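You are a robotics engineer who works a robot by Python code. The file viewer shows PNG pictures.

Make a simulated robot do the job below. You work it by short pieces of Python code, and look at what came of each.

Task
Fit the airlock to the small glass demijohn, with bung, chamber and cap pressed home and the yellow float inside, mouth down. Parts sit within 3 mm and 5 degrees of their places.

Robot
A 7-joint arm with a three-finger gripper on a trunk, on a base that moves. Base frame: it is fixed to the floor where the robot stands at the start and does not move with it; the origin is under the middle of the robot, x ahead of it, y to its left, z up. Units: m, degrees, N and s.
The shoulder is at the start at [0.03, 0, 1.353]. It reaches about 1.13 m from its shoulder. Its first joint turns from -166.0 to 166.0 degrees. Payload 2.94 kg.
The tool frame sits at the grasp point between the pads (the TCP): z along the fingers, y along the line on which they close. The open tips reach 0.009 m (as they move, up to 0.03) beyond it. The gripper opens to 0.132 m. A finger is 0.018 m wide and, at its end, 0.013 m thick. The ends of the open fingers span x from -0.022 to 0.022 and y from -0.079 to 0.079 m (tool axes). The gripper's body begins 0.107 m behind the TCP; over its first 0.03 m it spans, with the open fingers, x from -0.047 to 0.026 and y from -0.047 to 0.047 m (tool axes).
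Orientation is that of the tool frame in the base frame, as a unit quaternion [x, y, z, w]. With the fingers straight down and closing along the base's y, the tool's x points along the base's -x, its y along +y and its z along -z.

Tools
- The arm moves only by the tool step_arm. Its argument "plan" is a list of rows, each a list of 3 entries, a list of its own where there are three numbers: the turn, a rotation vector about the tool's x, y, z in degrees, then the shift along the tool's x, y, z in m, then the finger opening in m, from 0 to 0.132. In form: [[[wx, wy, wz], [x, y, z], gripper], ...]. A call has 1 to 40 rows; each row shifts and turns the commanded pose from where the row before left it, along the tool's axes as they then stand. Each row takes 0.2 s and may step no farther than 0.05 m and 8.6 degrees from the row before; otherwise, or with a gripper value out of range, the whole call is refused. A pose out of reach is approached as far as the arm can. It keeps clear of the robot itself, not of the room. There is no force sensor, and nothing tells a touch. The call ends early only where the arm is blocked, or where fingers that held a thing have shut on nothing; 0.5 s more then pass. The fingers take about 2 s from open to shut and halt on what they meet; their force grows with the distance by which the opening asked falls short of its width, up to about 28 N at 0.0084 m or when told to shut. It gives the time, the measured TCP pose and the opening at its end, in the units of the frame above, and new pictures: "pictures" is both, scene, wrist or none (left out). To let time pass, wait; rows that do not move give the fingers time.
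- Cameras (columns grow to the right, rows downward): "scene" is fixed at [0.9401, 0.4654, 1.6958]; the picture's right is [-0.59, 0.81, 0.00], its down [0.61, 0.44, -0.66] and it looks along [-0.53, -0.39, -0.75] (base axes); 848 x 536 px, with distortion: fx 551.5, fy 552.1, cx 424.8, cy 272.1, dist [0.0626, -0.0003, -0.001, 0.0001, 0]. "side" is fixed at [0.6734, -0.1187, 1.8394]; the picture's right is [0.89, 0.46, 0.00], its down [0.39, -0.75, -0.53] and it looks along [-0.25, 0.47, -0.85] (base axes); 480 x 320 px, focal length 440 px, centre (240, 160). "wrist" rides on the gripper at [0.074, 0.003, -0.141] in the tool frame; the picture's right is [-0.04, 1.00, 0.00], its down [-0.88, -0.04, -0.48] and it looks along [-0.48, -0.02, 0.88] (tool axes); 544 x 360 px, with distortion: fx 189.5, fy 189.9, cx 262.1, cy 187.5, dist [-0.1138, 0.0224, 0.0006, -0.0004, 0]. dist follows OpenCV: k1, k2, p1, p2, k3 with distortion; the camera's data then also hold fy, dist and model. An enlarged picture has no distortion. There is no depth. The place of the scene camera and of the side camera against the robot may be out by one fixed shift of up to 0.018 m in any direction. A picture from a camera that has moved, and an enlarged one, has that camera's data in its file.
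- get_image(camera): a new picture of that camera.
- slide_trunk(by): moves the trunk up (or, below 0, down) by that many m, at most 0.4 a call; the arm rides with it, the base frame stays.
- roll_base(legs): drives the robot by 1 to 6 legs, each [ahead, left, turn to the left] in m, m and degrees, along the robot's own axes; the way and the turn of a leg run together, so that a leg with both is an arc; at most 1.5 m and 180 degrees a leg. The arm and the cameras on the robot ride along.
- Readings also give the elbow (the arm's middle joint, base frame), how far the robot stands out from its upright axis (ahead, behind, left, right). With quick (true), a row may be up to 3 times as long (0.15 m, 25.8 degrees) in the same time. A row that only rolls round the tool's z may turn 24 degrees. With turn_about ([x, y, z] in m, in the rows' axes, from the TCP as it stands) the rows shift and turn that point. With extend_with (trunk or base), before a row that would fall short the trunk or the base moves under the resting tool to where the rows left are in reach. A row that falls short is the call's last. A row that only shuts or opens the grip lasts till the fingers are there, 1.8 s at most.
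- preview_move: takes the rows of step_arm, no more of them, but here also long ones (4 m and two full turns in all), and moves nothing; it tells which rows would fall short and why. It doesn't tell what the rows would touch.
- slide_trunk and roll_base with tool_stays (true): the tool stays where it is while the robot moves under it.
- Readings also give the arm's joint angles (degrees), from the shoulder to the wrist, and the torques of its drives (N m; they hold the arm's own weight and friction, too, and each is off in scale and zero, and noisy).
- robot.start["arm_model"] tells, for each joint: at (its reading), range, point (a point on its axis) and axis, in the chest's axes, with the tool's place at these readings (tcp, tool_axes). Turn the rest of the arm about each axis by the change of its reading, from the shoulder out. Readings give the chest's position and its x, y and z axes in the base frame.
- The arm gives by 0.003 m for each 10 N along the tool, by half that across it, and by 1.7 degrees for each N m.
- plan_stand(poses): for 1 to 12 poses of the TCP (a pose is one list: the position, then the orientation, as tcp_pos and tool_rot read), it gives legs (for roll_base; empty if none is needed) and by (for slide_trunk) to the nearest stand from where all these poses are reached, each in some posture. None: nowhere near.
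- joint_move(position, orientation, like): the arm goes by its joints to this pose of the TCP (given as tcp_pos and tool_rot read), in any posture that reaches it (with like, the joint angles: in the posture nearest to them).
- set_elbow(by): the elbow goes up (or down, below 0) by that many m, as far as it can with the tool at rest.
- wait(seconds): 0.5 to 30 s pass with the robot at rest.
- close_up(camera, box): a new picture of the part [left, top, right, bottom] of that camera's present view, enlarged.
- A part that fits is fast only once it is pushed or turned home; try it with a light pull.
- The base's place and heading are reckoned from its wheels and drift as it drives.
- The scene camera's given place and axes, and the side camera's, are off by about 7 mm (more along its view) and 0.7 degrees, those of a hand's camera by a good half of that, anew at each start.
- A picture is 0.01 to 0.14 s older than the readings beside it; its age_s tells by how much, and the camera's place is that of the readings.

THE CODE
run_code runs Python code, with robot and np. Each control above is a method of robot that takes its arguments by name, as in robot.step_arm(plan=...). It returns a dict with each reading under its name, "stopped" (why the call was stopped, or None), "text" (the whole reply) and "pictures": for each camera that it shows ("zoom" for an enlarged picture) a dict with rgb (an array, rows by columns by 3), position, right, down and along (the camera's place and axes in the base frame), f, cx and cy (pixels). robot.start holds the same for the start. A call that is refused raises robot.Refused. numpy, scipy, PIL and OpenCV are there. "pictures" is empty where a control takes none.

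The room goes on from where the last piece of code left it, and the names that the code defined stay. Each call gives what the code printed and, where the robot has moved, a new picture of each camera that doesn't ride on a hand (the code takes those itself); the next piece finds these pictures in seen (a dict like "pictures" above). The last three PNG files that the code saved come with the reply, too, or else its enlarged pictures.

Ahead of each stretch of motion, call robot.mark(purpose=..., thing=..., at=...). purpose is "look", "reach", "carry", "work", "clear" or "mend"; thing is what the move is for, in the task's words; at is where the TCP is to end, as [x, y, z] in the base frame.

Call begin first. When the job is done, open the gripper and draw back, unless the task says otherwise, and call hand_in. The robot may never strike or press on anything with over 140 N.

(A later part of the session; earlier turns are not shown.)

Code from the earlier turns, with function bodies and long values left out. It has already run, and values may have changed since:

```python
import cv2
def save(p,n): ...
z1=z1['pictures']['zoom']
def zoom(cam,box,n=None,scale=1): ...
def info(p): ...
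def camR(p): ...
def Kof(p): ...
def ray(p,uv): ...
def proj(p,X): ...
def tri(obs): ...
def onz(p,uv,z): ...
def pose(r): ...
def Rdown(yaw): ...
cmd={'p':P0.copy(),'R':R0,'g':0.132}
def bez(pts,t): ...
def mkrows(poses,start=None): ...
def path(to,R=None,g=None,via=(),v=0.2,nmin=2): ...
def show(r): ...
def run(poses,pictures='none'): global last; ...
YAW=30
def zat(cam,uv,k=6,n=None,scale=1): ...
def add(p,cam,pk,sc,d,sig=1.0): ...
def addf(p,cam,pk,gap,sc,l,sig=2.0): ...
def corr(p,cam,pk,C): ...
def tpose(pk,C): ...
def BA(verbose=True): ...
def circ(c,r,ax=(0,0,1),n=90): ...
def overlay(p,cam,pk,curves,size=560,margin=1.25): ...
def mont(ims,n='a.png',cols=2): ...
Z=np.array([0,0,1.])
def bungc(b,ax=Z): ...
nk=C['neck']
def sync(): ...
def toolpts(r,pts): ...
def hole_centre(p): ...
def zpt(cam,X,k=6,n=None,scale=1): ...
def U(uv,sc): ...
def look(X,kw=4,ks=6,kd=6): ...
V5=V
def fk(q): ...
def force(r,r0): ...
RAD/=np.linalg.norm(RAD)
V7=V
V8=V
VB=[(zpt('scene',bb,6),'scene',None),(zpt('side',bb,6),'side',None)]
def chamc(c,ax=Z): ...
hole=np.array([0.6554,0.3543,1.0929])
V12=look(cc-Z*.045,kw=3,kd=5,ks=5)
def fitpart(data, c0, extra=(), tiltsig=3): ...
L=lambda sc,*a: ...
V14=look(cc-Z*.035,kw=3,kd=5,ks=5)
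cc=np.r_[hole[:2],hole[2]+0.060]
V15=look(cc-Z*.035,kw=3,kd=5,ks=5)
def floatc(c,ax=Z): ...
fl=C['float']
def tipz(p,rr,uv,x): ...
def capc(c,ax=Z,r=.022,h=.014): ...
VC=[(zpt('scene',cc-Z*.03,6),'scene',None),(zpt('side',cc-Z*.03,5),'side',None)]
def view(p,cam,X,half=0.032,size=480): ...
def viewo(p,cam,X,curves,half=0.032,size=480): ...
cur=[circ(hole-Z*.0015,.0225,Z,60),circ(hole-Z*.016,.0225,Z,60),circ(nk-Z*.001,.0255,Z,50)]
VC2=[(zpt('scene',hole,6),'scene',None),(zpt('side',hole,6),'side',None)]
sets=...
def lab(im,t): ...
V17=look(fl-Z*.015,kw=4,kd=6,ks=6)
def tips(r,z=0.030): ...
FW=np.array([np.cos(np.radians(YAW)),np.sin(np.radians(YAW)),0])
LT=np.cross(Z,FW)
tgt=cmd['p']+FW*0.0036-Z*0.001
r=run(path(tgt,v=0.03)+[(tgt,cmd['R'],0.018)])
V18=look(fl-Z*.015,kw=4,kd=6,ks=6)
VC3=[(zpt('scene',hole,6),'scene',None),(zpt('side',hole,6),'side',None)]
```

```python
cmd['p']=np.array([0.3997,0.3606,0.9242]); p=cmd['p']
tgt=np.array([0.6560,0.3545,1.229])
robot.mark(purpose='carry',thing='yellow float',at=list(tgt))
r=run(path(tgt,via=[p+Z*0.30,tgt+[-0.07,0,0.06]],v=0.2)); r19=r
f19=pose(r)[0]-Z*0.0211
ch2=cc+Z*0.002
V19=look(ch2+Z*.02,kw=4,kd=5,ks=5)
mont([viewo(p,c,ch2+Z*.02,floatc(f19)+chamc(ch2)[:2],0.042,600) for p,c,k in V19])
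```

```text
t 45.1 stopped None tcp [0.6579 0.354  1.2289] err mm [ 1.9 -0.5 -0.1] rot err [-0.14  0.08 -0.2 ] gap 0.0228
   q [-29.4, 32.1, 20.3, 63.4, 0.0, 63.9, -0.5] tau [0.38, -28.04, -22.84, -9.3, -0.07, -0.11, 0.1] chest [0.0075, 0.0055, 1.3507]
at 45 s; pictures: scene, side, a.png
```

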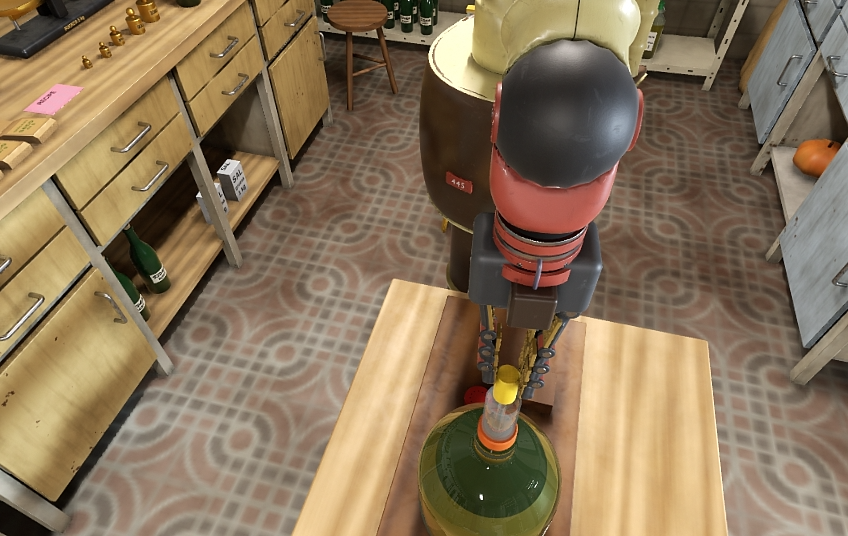

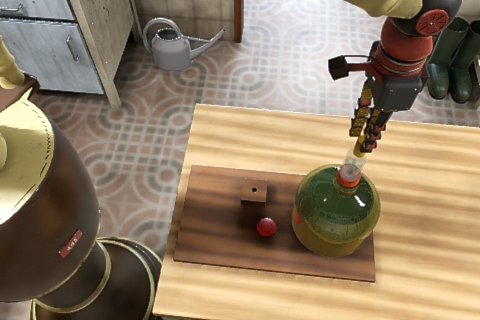

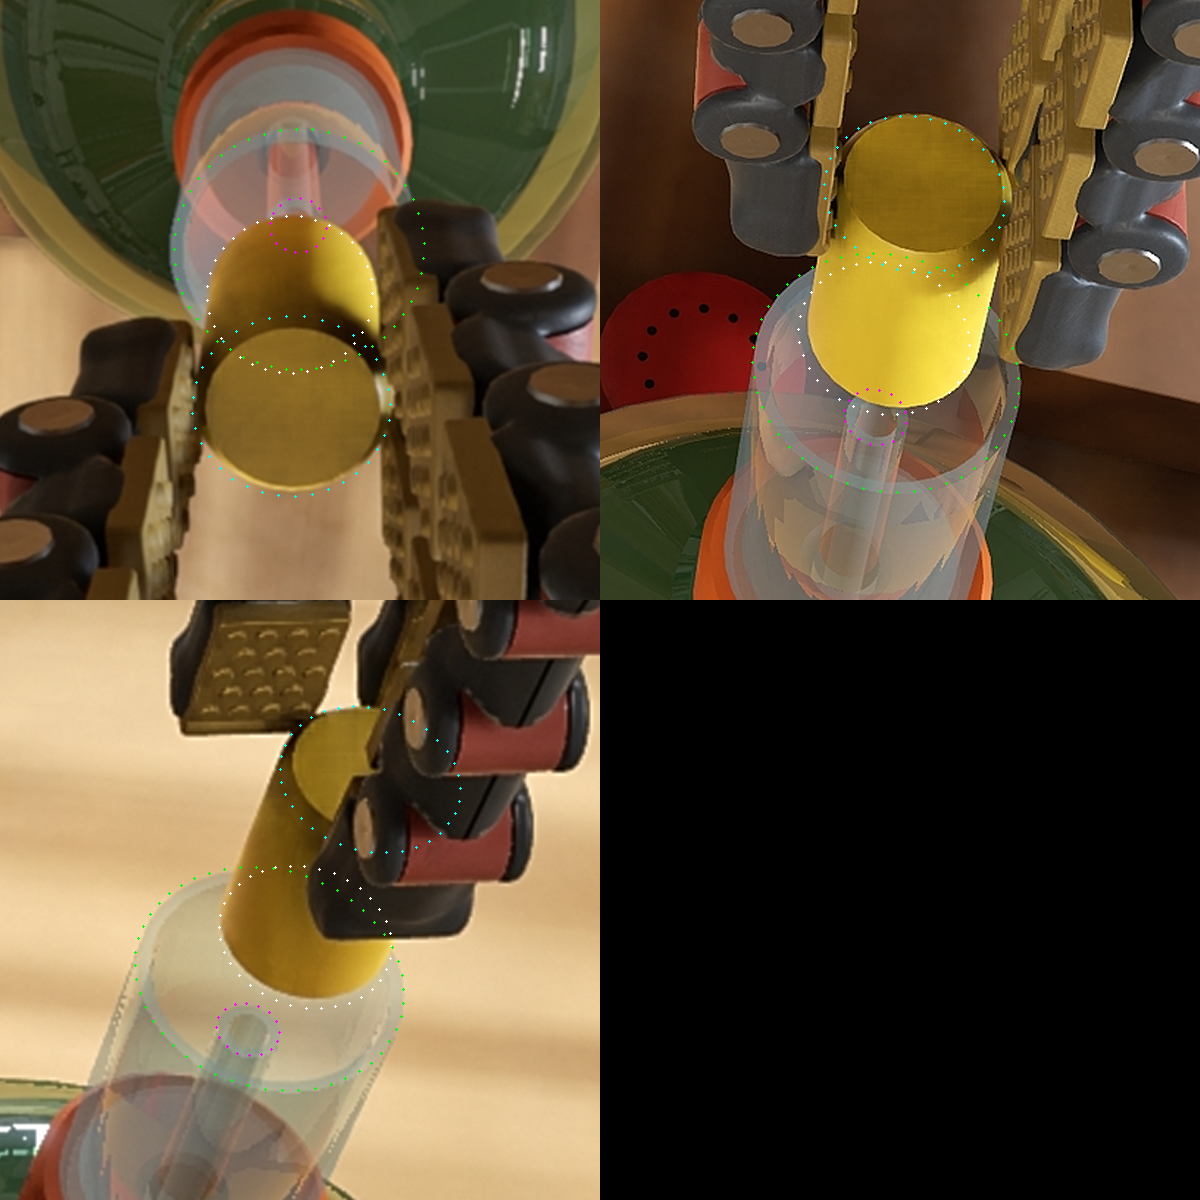

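```python
sync()
tgt=cmd['p']+[-0.002,-0.0002,-0.043]
robot.mark(purpose='carry',thing='yellow float',at=list(tgt))
r=run(path(tgt,via=[tgt+Z*0.036],v=0.045)); r20=r; print(force(r,r19))
f20=np.r_[ch2[:2],1.166]
V20=look(ch2,kw=4,kd=6,ks=6)
mont([viewo(p,c,ch2,floatc(f20)+chamc(ch2)[:1]+[tips(r,.029)],0.038,600) for p,c,k in V20])
```

```text
t 47.0 stopped None tcp [0.6579 0.3538 1.1856] err mm [ 2.   0.  -0.3] rot err [ 0.03 -0.11 -0.09] gap 0.0228
   q [-29.3, 33.6, 22.1, 64.1, 0.0, 59.8, -0.6] tau [-0.1, -27.93, -22.2, -8.34, -0.07, -0.17, 0.09] chest [0.0074, 0.0054, 1.3507]
[-0.232   0.1548 -1.0046]
at 47 s; pictures: scene, side, a.png
```

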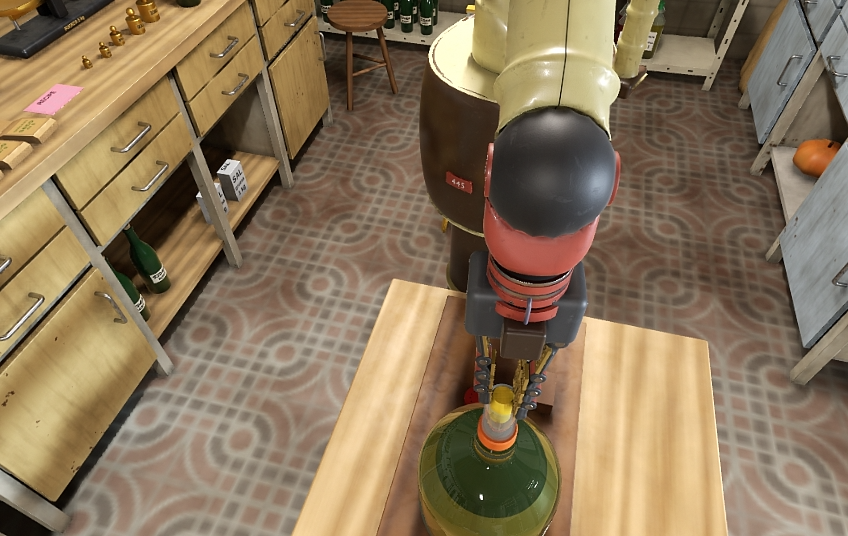

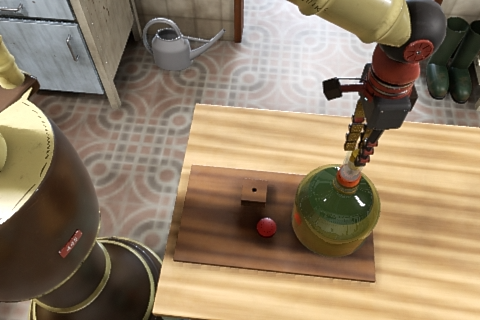

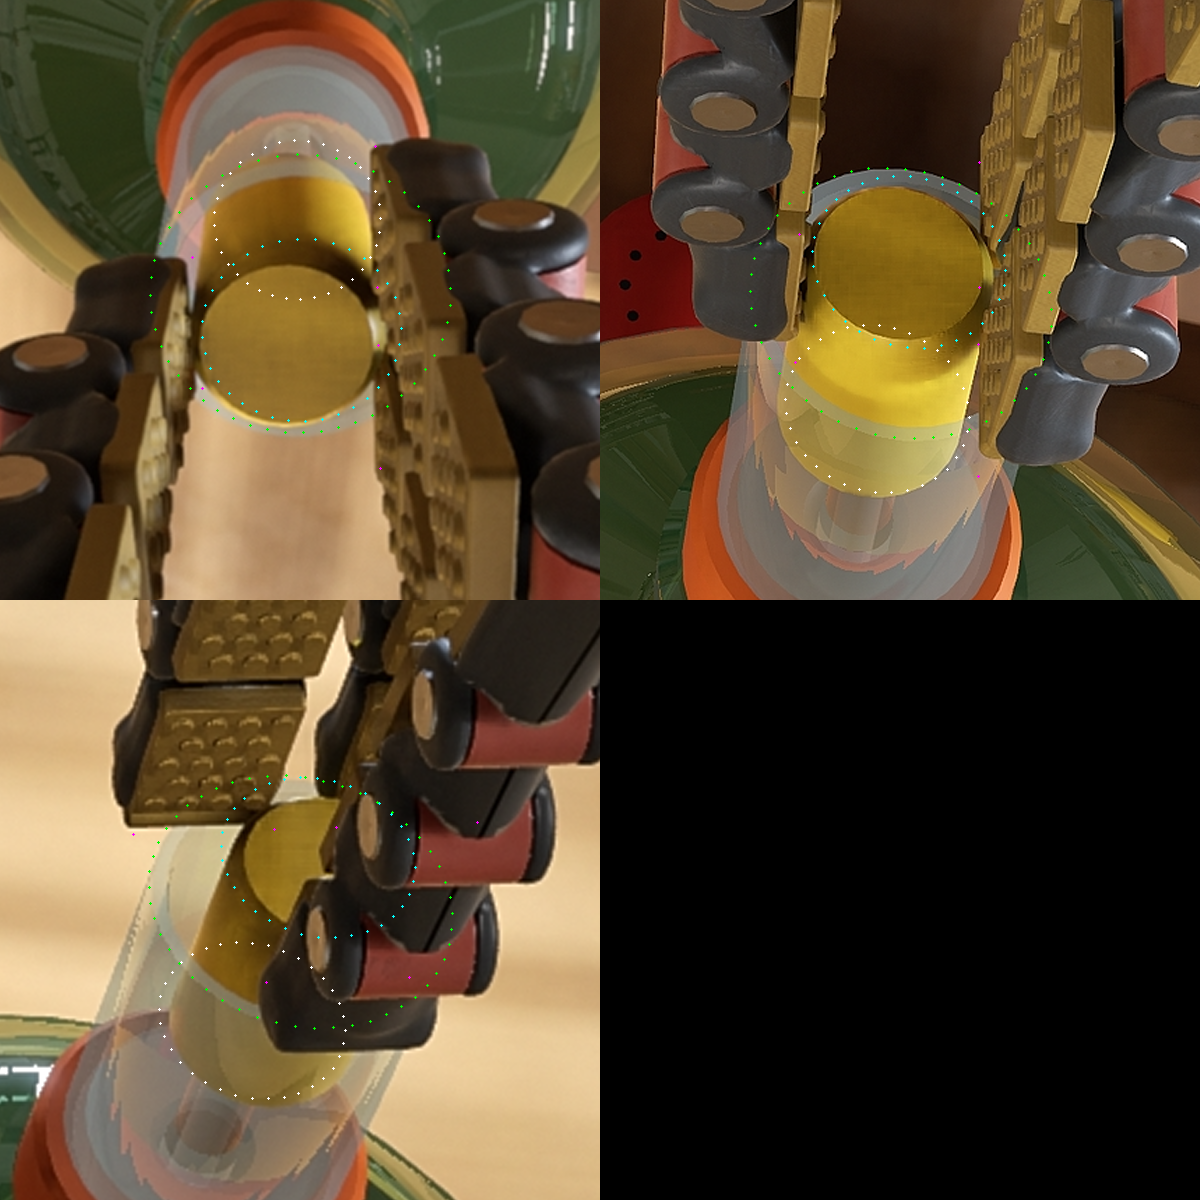

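```python
tgt=cmd['p']+[-0.0015,0.0006,0.0008]
robot.mark(purpose='clear',thing='yellow float',at=list(tgt))
r=run([(tgt,cmd['R'],0.018),(tgt,cmd['R'],0.056)]); r21=r
f21=np.r_[ch2[:2],ch2[2]-0.012]
V21=look(ch2-Z*.025,kw=4,kd=5,ks=5)
mont([viewo(p,c,ch2-Z*.03,floatc(f21)+chamc(ch2)[:1]+cur[:1],0.045,600) for p,c,k in V21])
```

```text
t 48.1 stopped None tcp [0.6556 0.3541 1.1863] err mm [ 1.2 -0.3 -0.4] rot err [-0.11 -0.03 -0.09] gap 0.0565
   q [-29.5, 33.5, 22.2, 64.3, -0.1, 59.8, -0.4] tau [1.14, -27.91, -22.55, -8.4, 0.02, -0.14, 0.13] chest [0.0073, 0.0055, 1.3507]
at 48 s; pictures: scene, side, a.png
```

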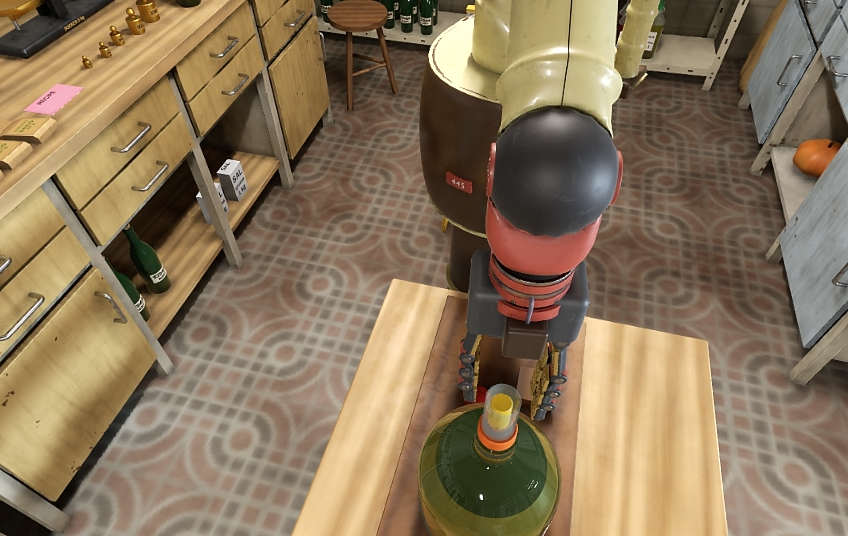

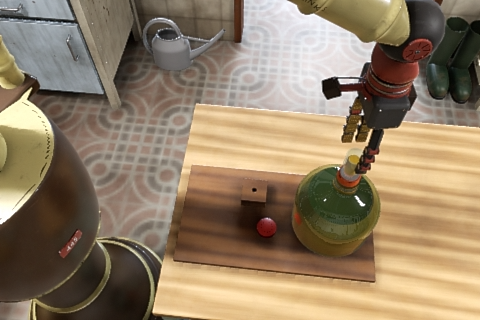

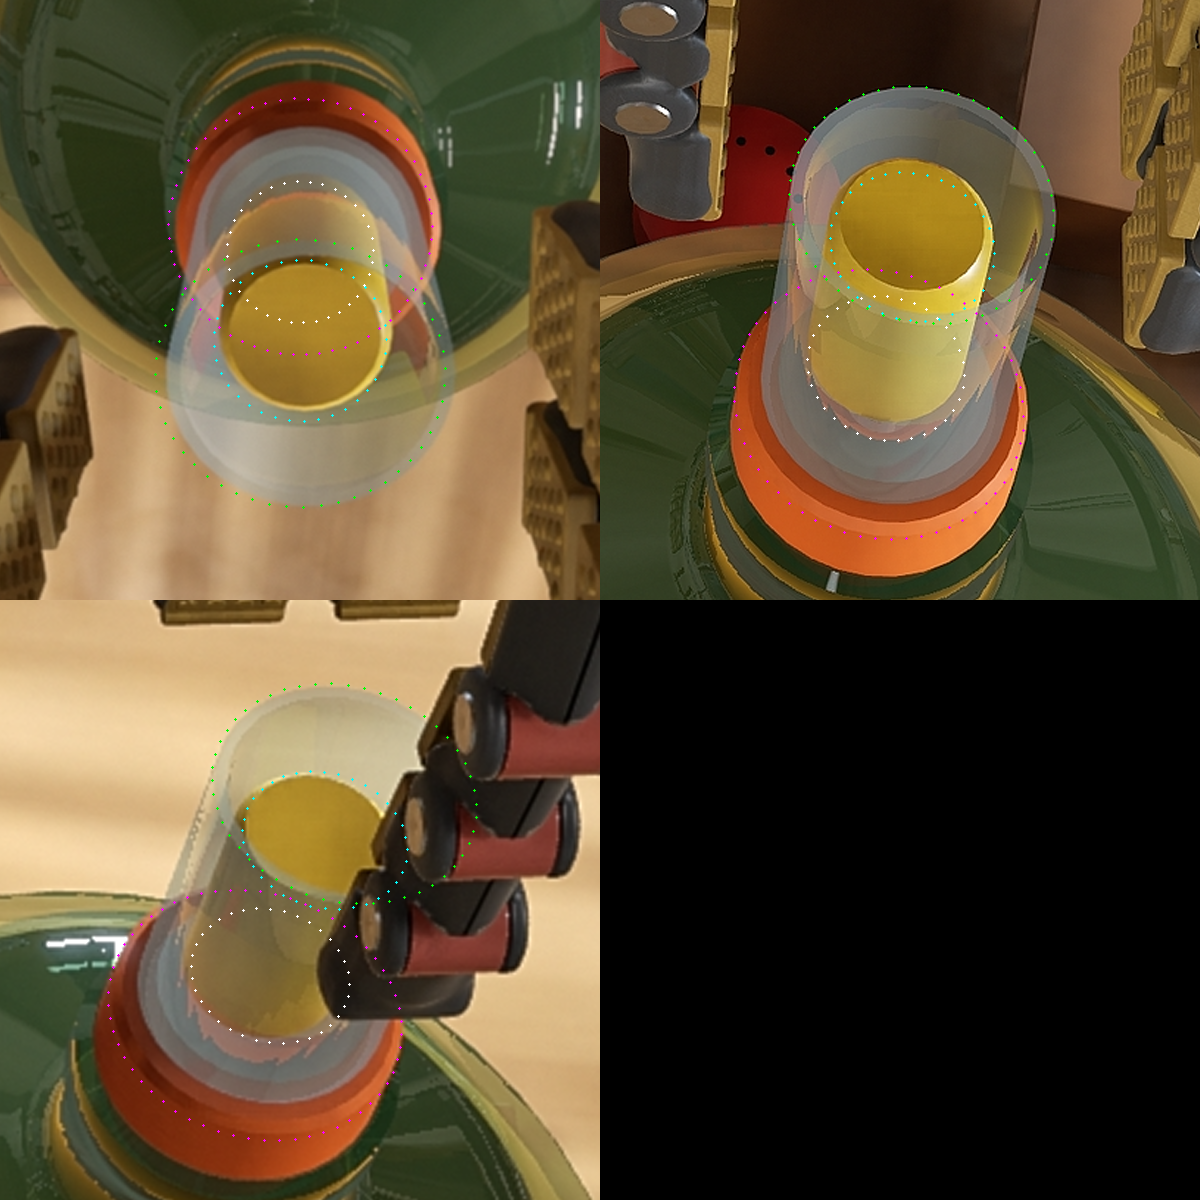

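```python
Vz=[(zpt('wrist',ch2-Z*.015,6),'wrist','x'),(zpt('scene',ch2-Z*.015,6),'scene',None),(zpt('side',ch2-Z*.015,6),'side',None)]
f21=np.r_[ch2[:2]-RAD[:2]*0.002,ch2[2]-0.012]
def flo2(c,ax=Z): return [circ(c,.0105,ax,36),circ(c-ax*.040,.012,ax,36)]
mont([viewo(p,c,ch2-Z*.018,flo2(f21)+chamc(ch2)[:1]+[circ(ch2,.017,Z,30)],0.03,640) for p,c,k in Vz])
VC4=[(zpt('scene',hole,6),'scene',None),(zpt('side',hole,6),'side',None)]
mont([viewo(p,c,hole-Z*.012,cur,0.03,440) for p,c,k in VC2+VC4+VB],'b.png')
```

```text
at 48 s; pictures: a.png, b.png
```

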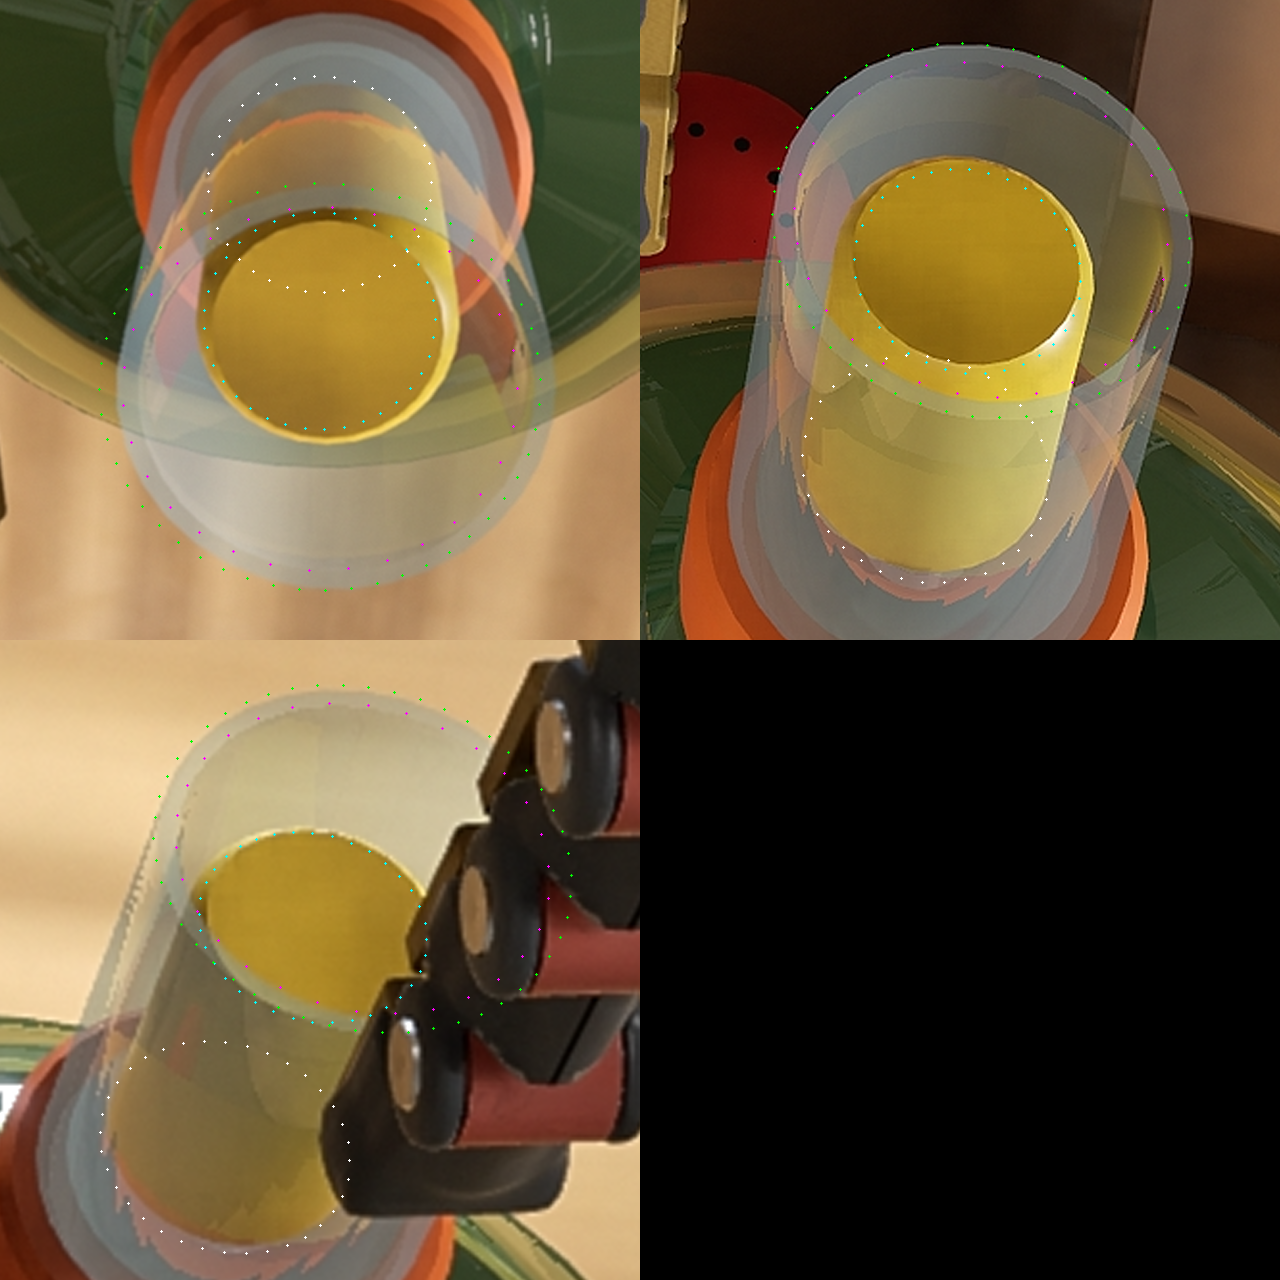

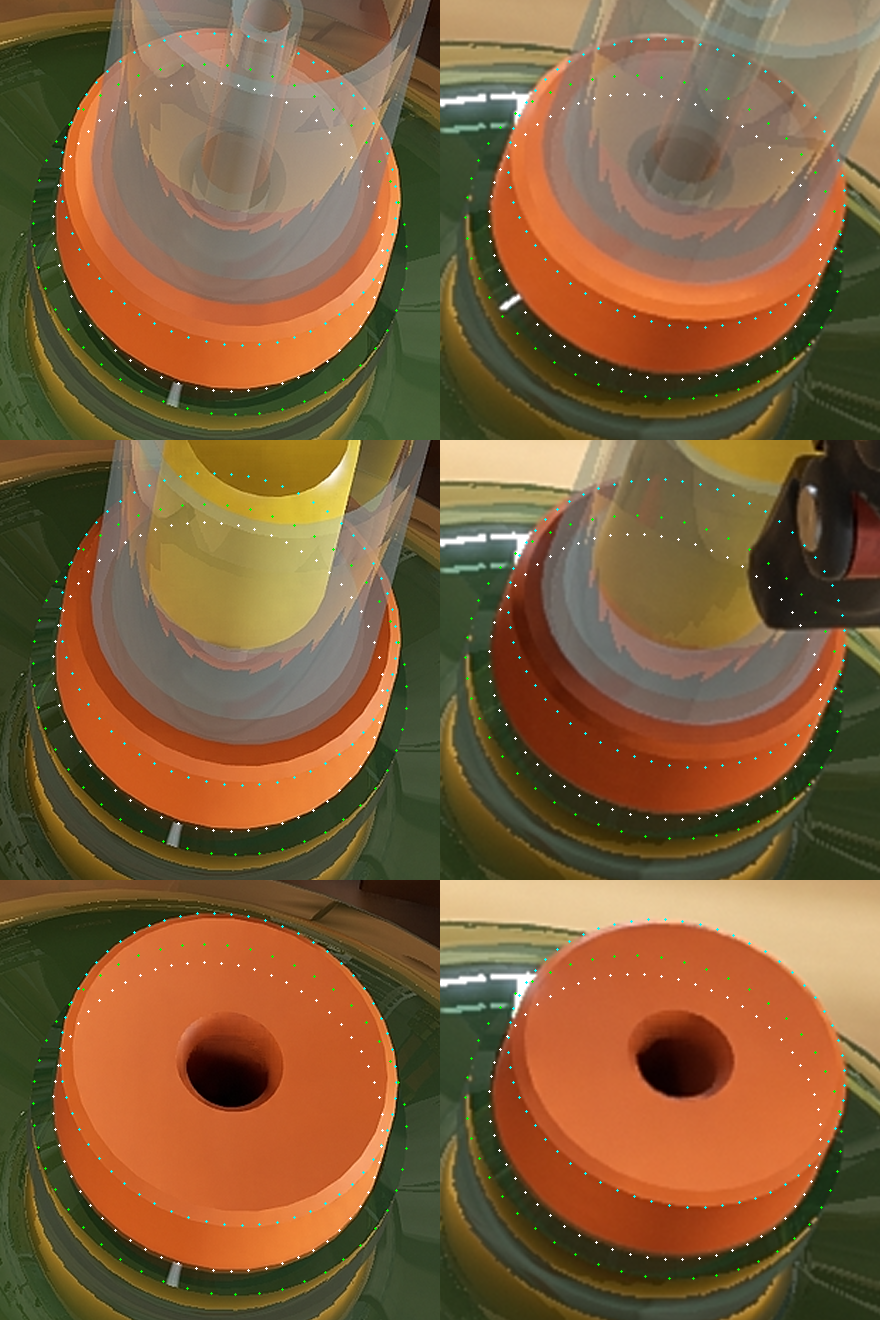

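```python
sync()
tgt=cmd['p']+[0.0008,0.001,-0.042]
robot.mark(purpose='mend',thing='bung',at=list(tgt))
r=run(path(tgt,g=0.050,v=0.08)); r22=r
V22=look(ch2-Z*.025,kw=4,kd=5,ks=5)
cur2=chamc(cc)[::2]+cur[:1]
mont([viewo(p,c,ch2-Z*.03,chamc(ch2)[::2]+[tips(r,.029)],0.05,600) for p,c,k in V22])
```

```text
t 49.3 stopped None tcp [0.6564 0.3559 1.1436] err mm [ 0.   0.8 -0.7] rot err [-0.08 -0.14 -0.09] gap 0.0503
   q [-29.5, 35.7, 23.7, 64.2, -0.1, 56.0, -0.3] tau [0.7, -28.56, -22.15, -8.41, 0.03, -0.2, 0.02] chest [0.0075, 0.0056, 1.3507]
at 49 s; pictures: scene, side, a.png
```

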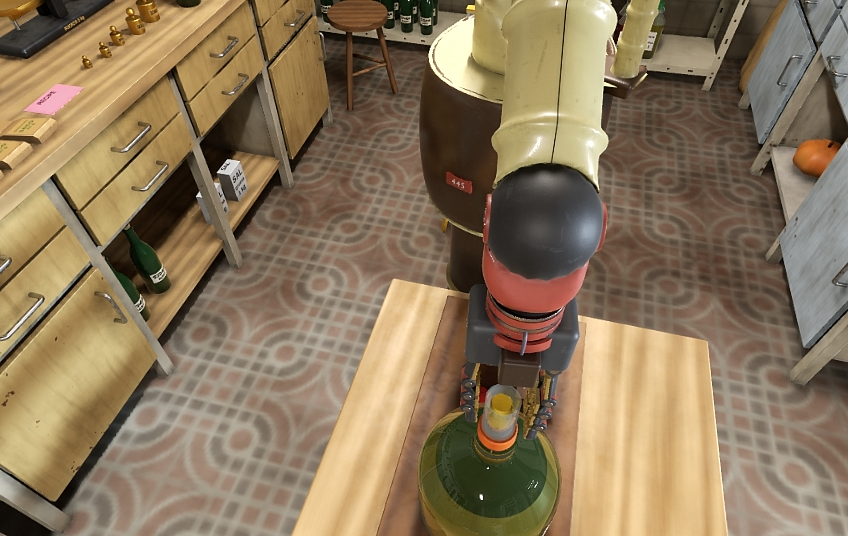

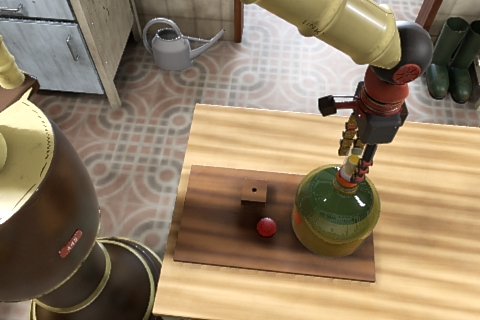

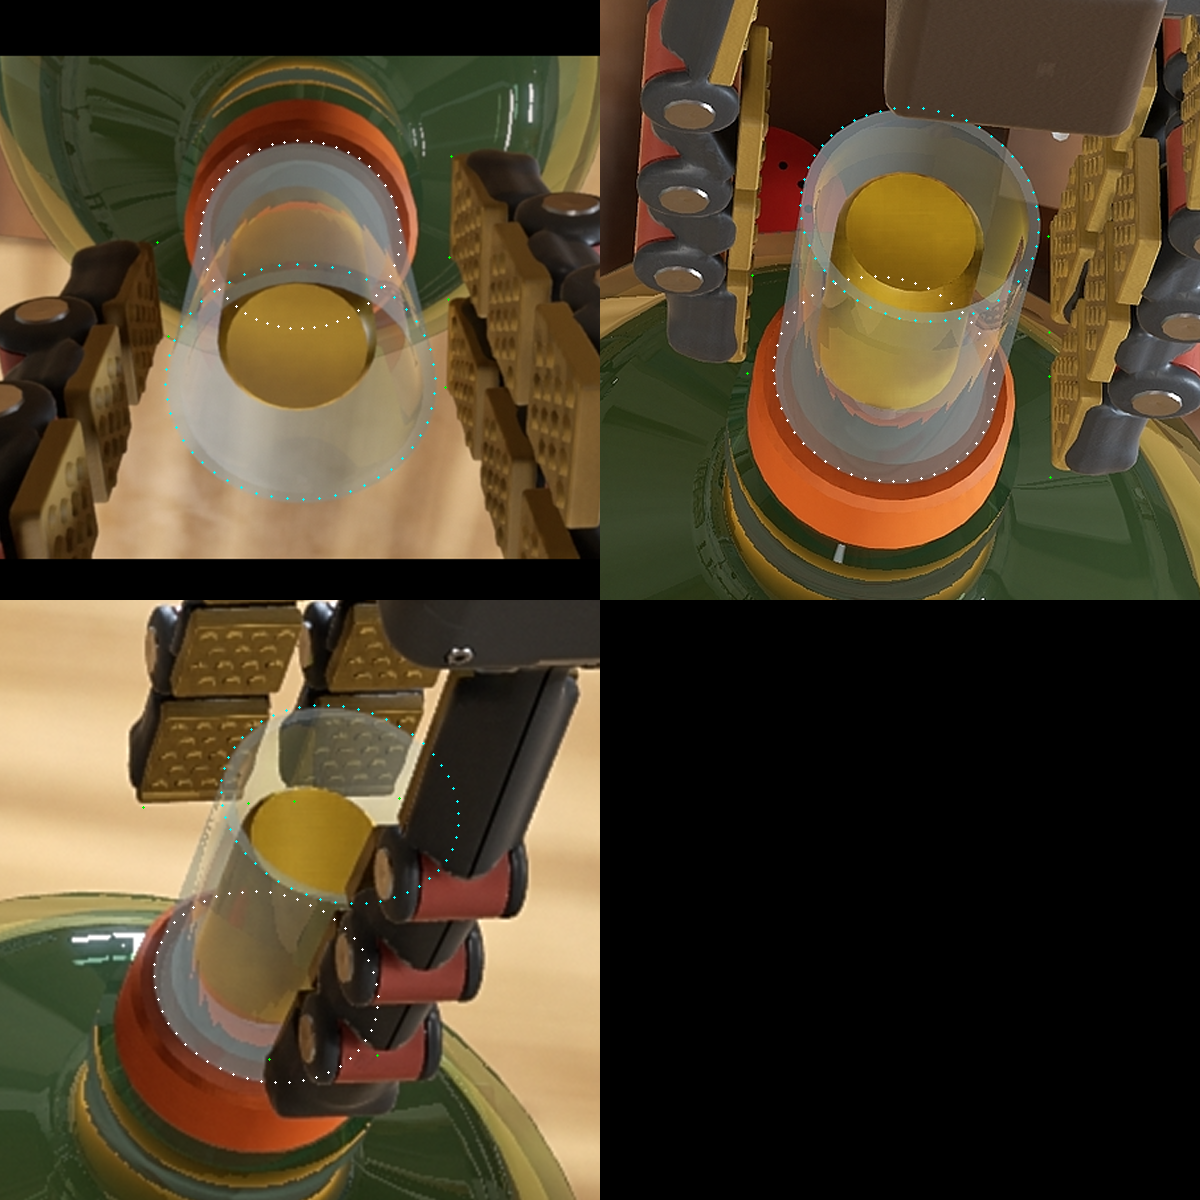

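```python
p22=cmd['p']-LT*0.0005
robot.mark(purpose='mend',thing='bung',at=list(p22+Z*0.003))
r=run([(p22,cmd['R'],0.050),(p22,cmd['R'],0.0)]); r23=r; print(force(r,r22))
def two(X,k=6): return [(zpt('scene',X,k),'scene',None),(zpt('side',X,k),'side',None)]
T23=two(hole+Z*.02)
r=run(path(p22+Z*0.003+RAD*0.0004,v=0.01)); r24=r; print(force(r,r22))
T24=two(hole+Z*.02)
mont([viewo(p,c,hole+Z*.02,cur2,0.042,600) for p,c,k in T23+T24])
```

```text
t 50.6 stopped None tcp [0.6564 0.3549 1.144 ] err mm [-0.2  0.2 -0.3] rot err [-0.14  0.08 -0.09] gap 0.0369
   q [-29.5, 35.8, 23.7, 64.1, -0.1, 56.2, -0.4] tau [0.84, -27.41, -22.23, -8.47, -0.01, -0.15, 0.01] chest [0.0074, 0.0055, 1.3507]
[ 0.1735 -0.118  -0.6883]
t 51.5 stopped None tcp [0.6565 0.3548 1.1472] err mm [-0.5 -0.1 -0.1] rot err [-0.25  0.05 -0.09] gap 0.0369
   q [-29.6, 35.6, 23.5, 64.1, -0.1, 56.5, -0.3] tau [0.28, -27.94, -22.75, -9.02, -0.02, 0.06, 0.04] chest [0.0073, 0.0055, 1.3507]
[-0.473  -0.1614  0.6706]
at 51 s; pictures: scene, side, a.png
```

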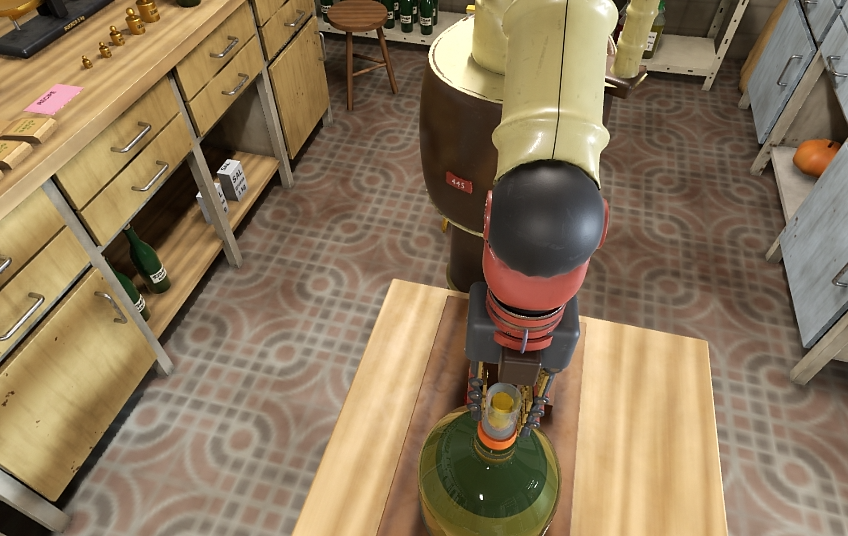

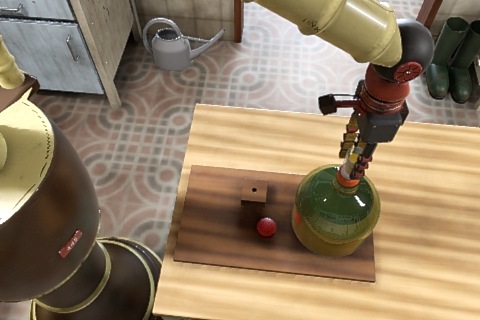

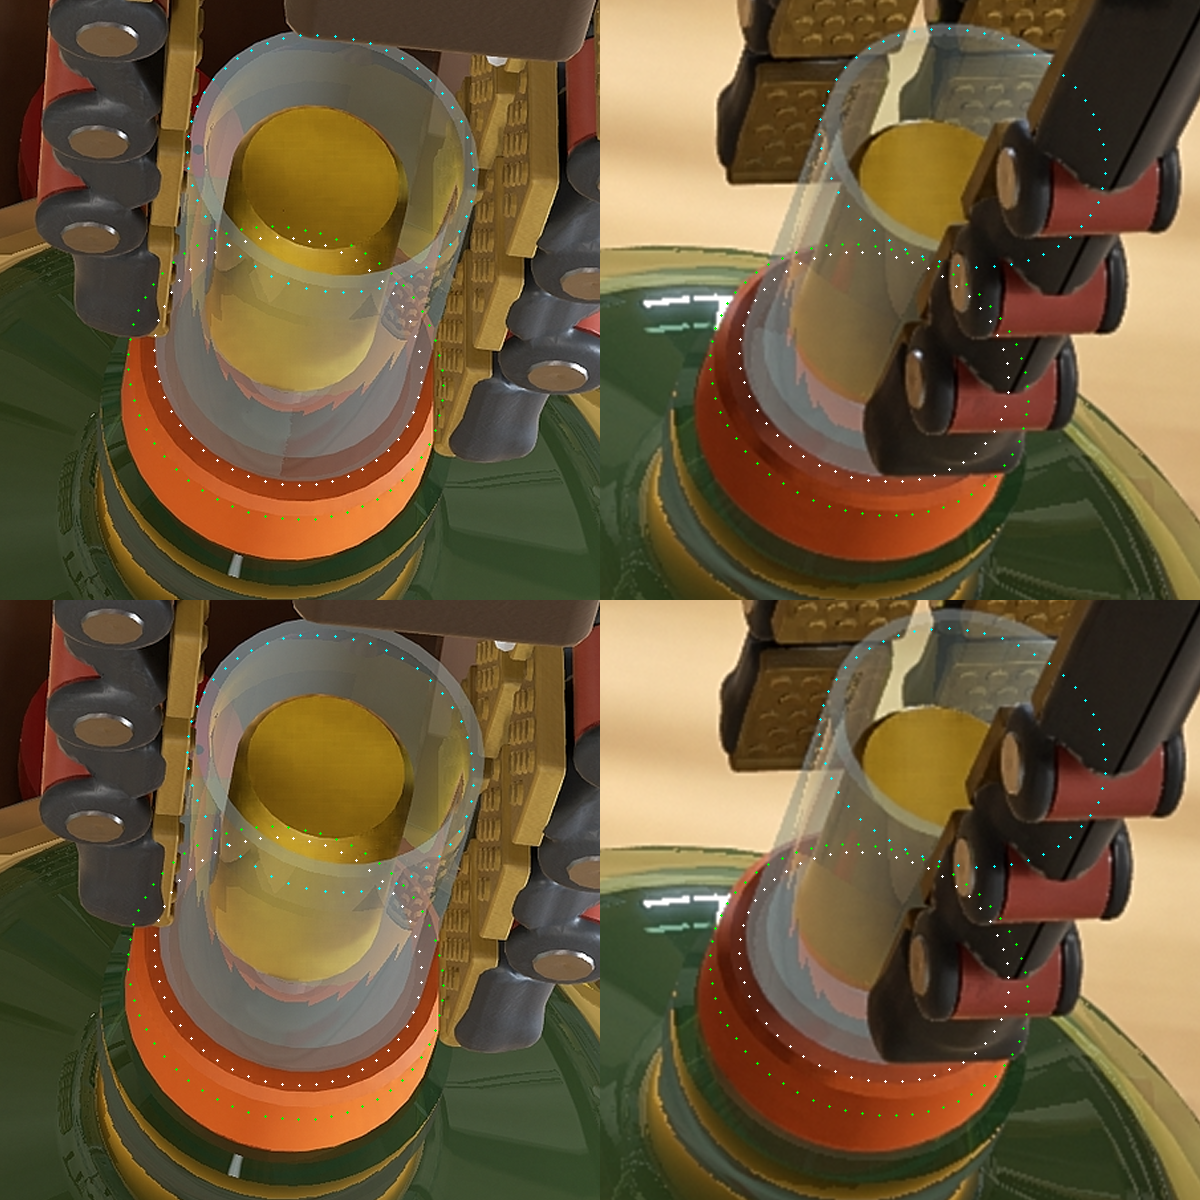

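```python
seat2=p22-Z*0.002-LT*0.0002
robot.mark(purpose='mend',thing='bung',at=list(seat2))
up=path(seat2+Z*0.026,v=0.035)
sv=cmd['p'].copy(); cmd['p']=up[-1][0].copy(); dn=path(seat2+Z*0.001,v=0.03); cmd['p']=sv
pr=[(seat2+(-Z*0.021-RAD*0.0062)*a,cmd['R'],0.0) for a in (.08,.24,.42,.6,.78,.92,1,1)]
r=run(up+dn+pr); r25=r; F=force(r,r22); print('F',F,F@RAD)
T25=two(hole+Z*.02)
mont([viewo(p,c,hole+Z*.02,cur2,0.042,600) for p,c,k in T25])
```

```text
t 55.3 stopped None tcp [0.6572 0.3552 1.1358] err mm [ 5.8  3.8 14.5] rot err [ 0.38 -0.97 -0.09] gap 0.0369
   q [-29.5, 35.9, 24.3, 64.5, -0.2, 54.0, -0.3] tau [-0.87, -14.4, -9.12, -0.35, 0.29, 1.45, 0.09] chest [0.0051, 0.0041, 1.3517]
F [ -5.2872  -1.2256 -17.6122] -5.203711401619
at 55 s; pictures: scene, side, a.png
```

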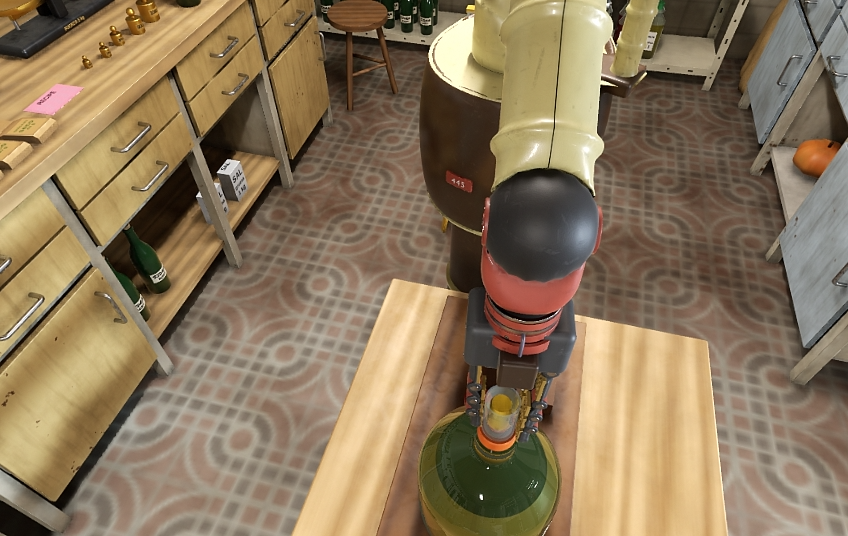

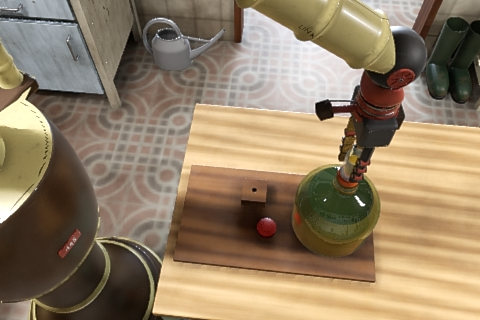

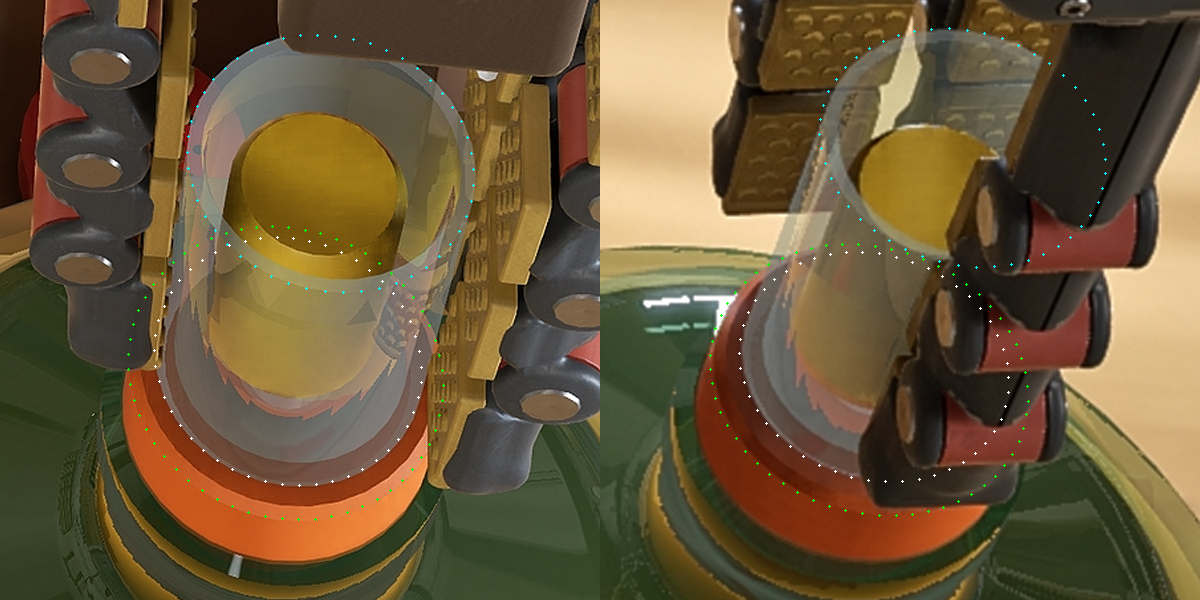

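```python
tgt=np.array([seat2[0],seat2[1],1.1368])
robot.mark(purpose='work',thing='bung',at=list(tgt))
r=run(path(tgt,v=0.03)); r26=r; F=force(r,r22); print('F',F,F@RAD)
T26=two(hole+Z*.02)
mont([viewo(p,c,hole+Z*.02,cur2,0.042,600) for p,c,k in T25+T26])
```

```text
t 56.3 stopped None tcp [0.6577 0.3554 1.1357] err mm [ 1.   0.9 -1.1] rot err [ 0.09 -0.33  0.02] gap 0.0369
   q [-29.4, 36.2, 24.0, 64.1, -0.1, 55.0, -0.5] tau [2.24, -29.04, -22.54, -8.82, -0.21, -0.57, -0.01] chest [0.0061, 0.0053, 1.3513]
F [ 1.8377 -0.7039 -0.0358] 1.251345214580372
at 56 s; pictures: scene, side, a.png
```

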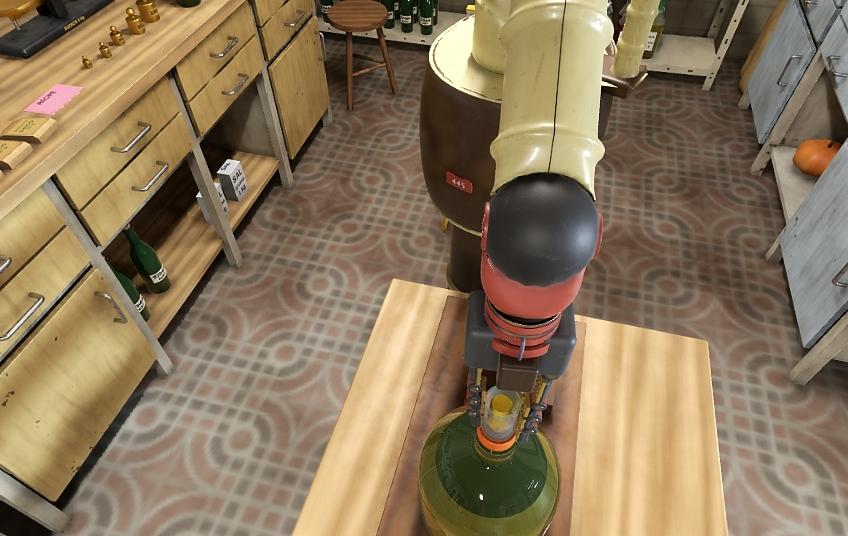

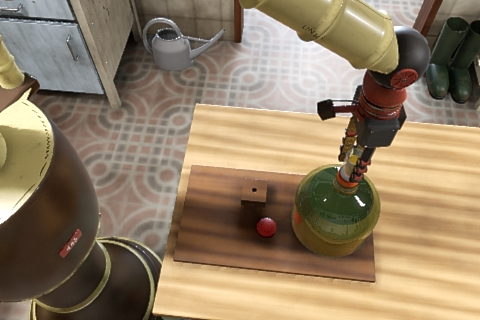

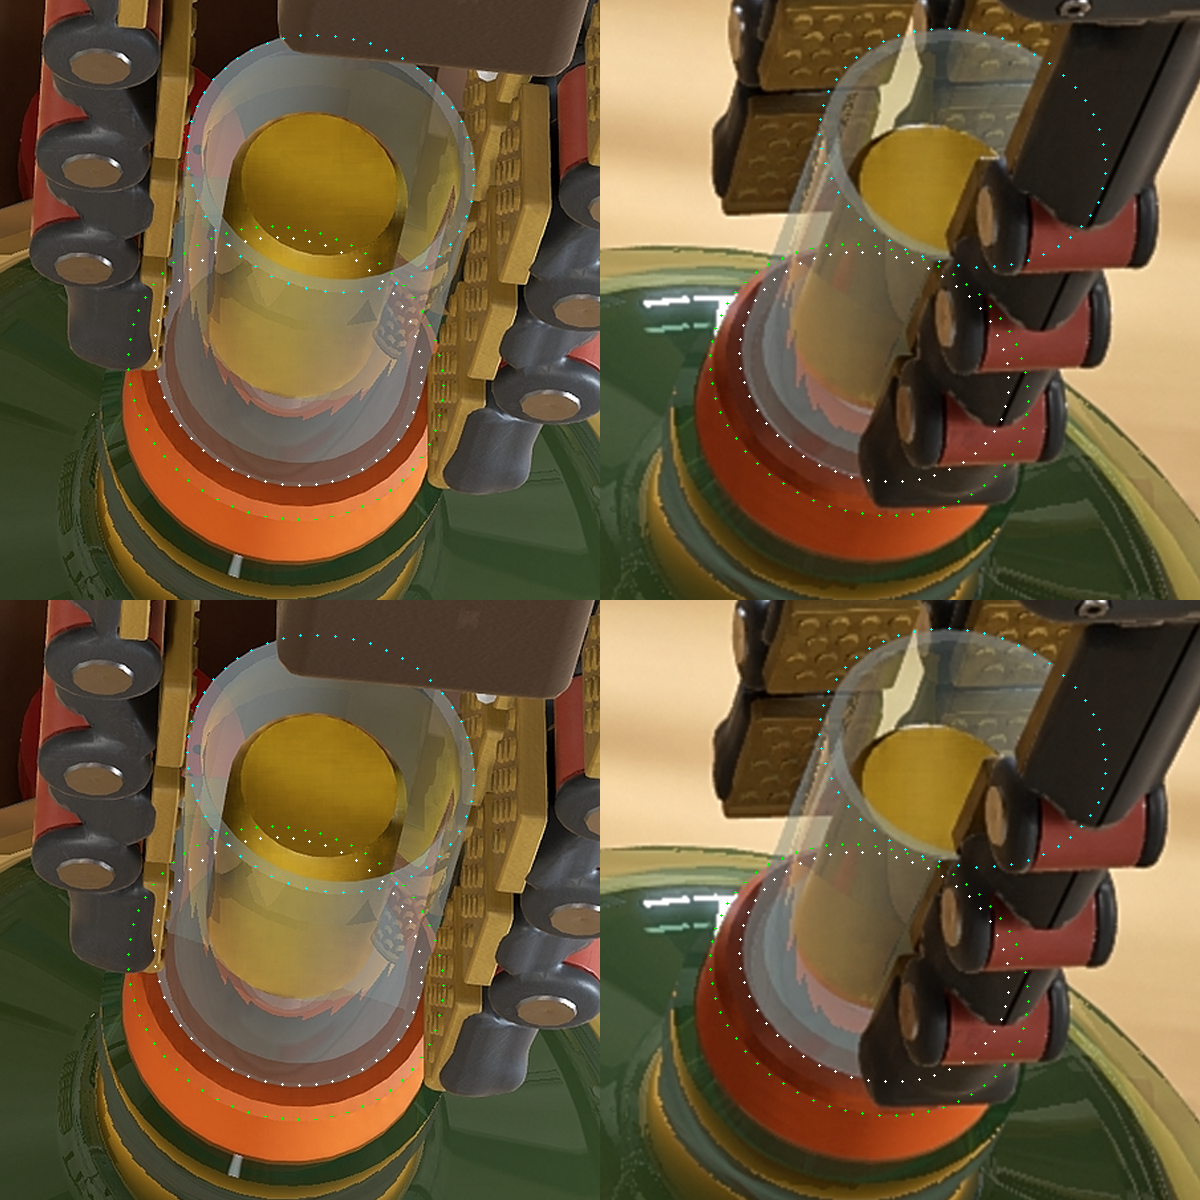

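```python
tgt=cmd['p']+Z*0.0022+RAD*0.0003
robot.mark(purpose='work',thing='bung',at=list(tgt))
r=run(path(tgt,v=0.01)); r27=r; F=force(r,r22); print('F',F,F@RAD)
T27=two(hole+Z*.02)
mont([viewo(p,c,hole+Z*.02,cur2,0.042,600) for p,c,k in T27])
cp=np.array([0.5293,0.2662,0.8773])
def capc(c,ax=Z,r=.0222,h=.014): return [circ(c,.013,ax,24),circ(c-ax*.001,r,ax,44),circ(c-ax*h,r,ax,44)]
mont([viewo(p,c,cp,capc(cp),0.04,500) for p,c,k in [(zpt('side',cp),'side',None),(z1,'scene',None)]],'b.png')
```

```text
t 56.9 stopped None tcp [0.6577 0.3554 1.1357] err mm [ 0.7  0.8 -3.3] rot err [ 0.09 -0.33  0.02] gap 0.0369
   q [-29.5, 35.8, 24.2, 64.5, -0.1, 54.8, -0.4] tau [0.16, -32.66, -25.68, -10.38, -0.04, 0.15, 0.14] chest [0.008, 0.0063, 1.3513]
F [-1.1661 -0.5158  6.5718] -1.2688144319562693
at 57 s; pictures: scene, side, a.png, b.png
```

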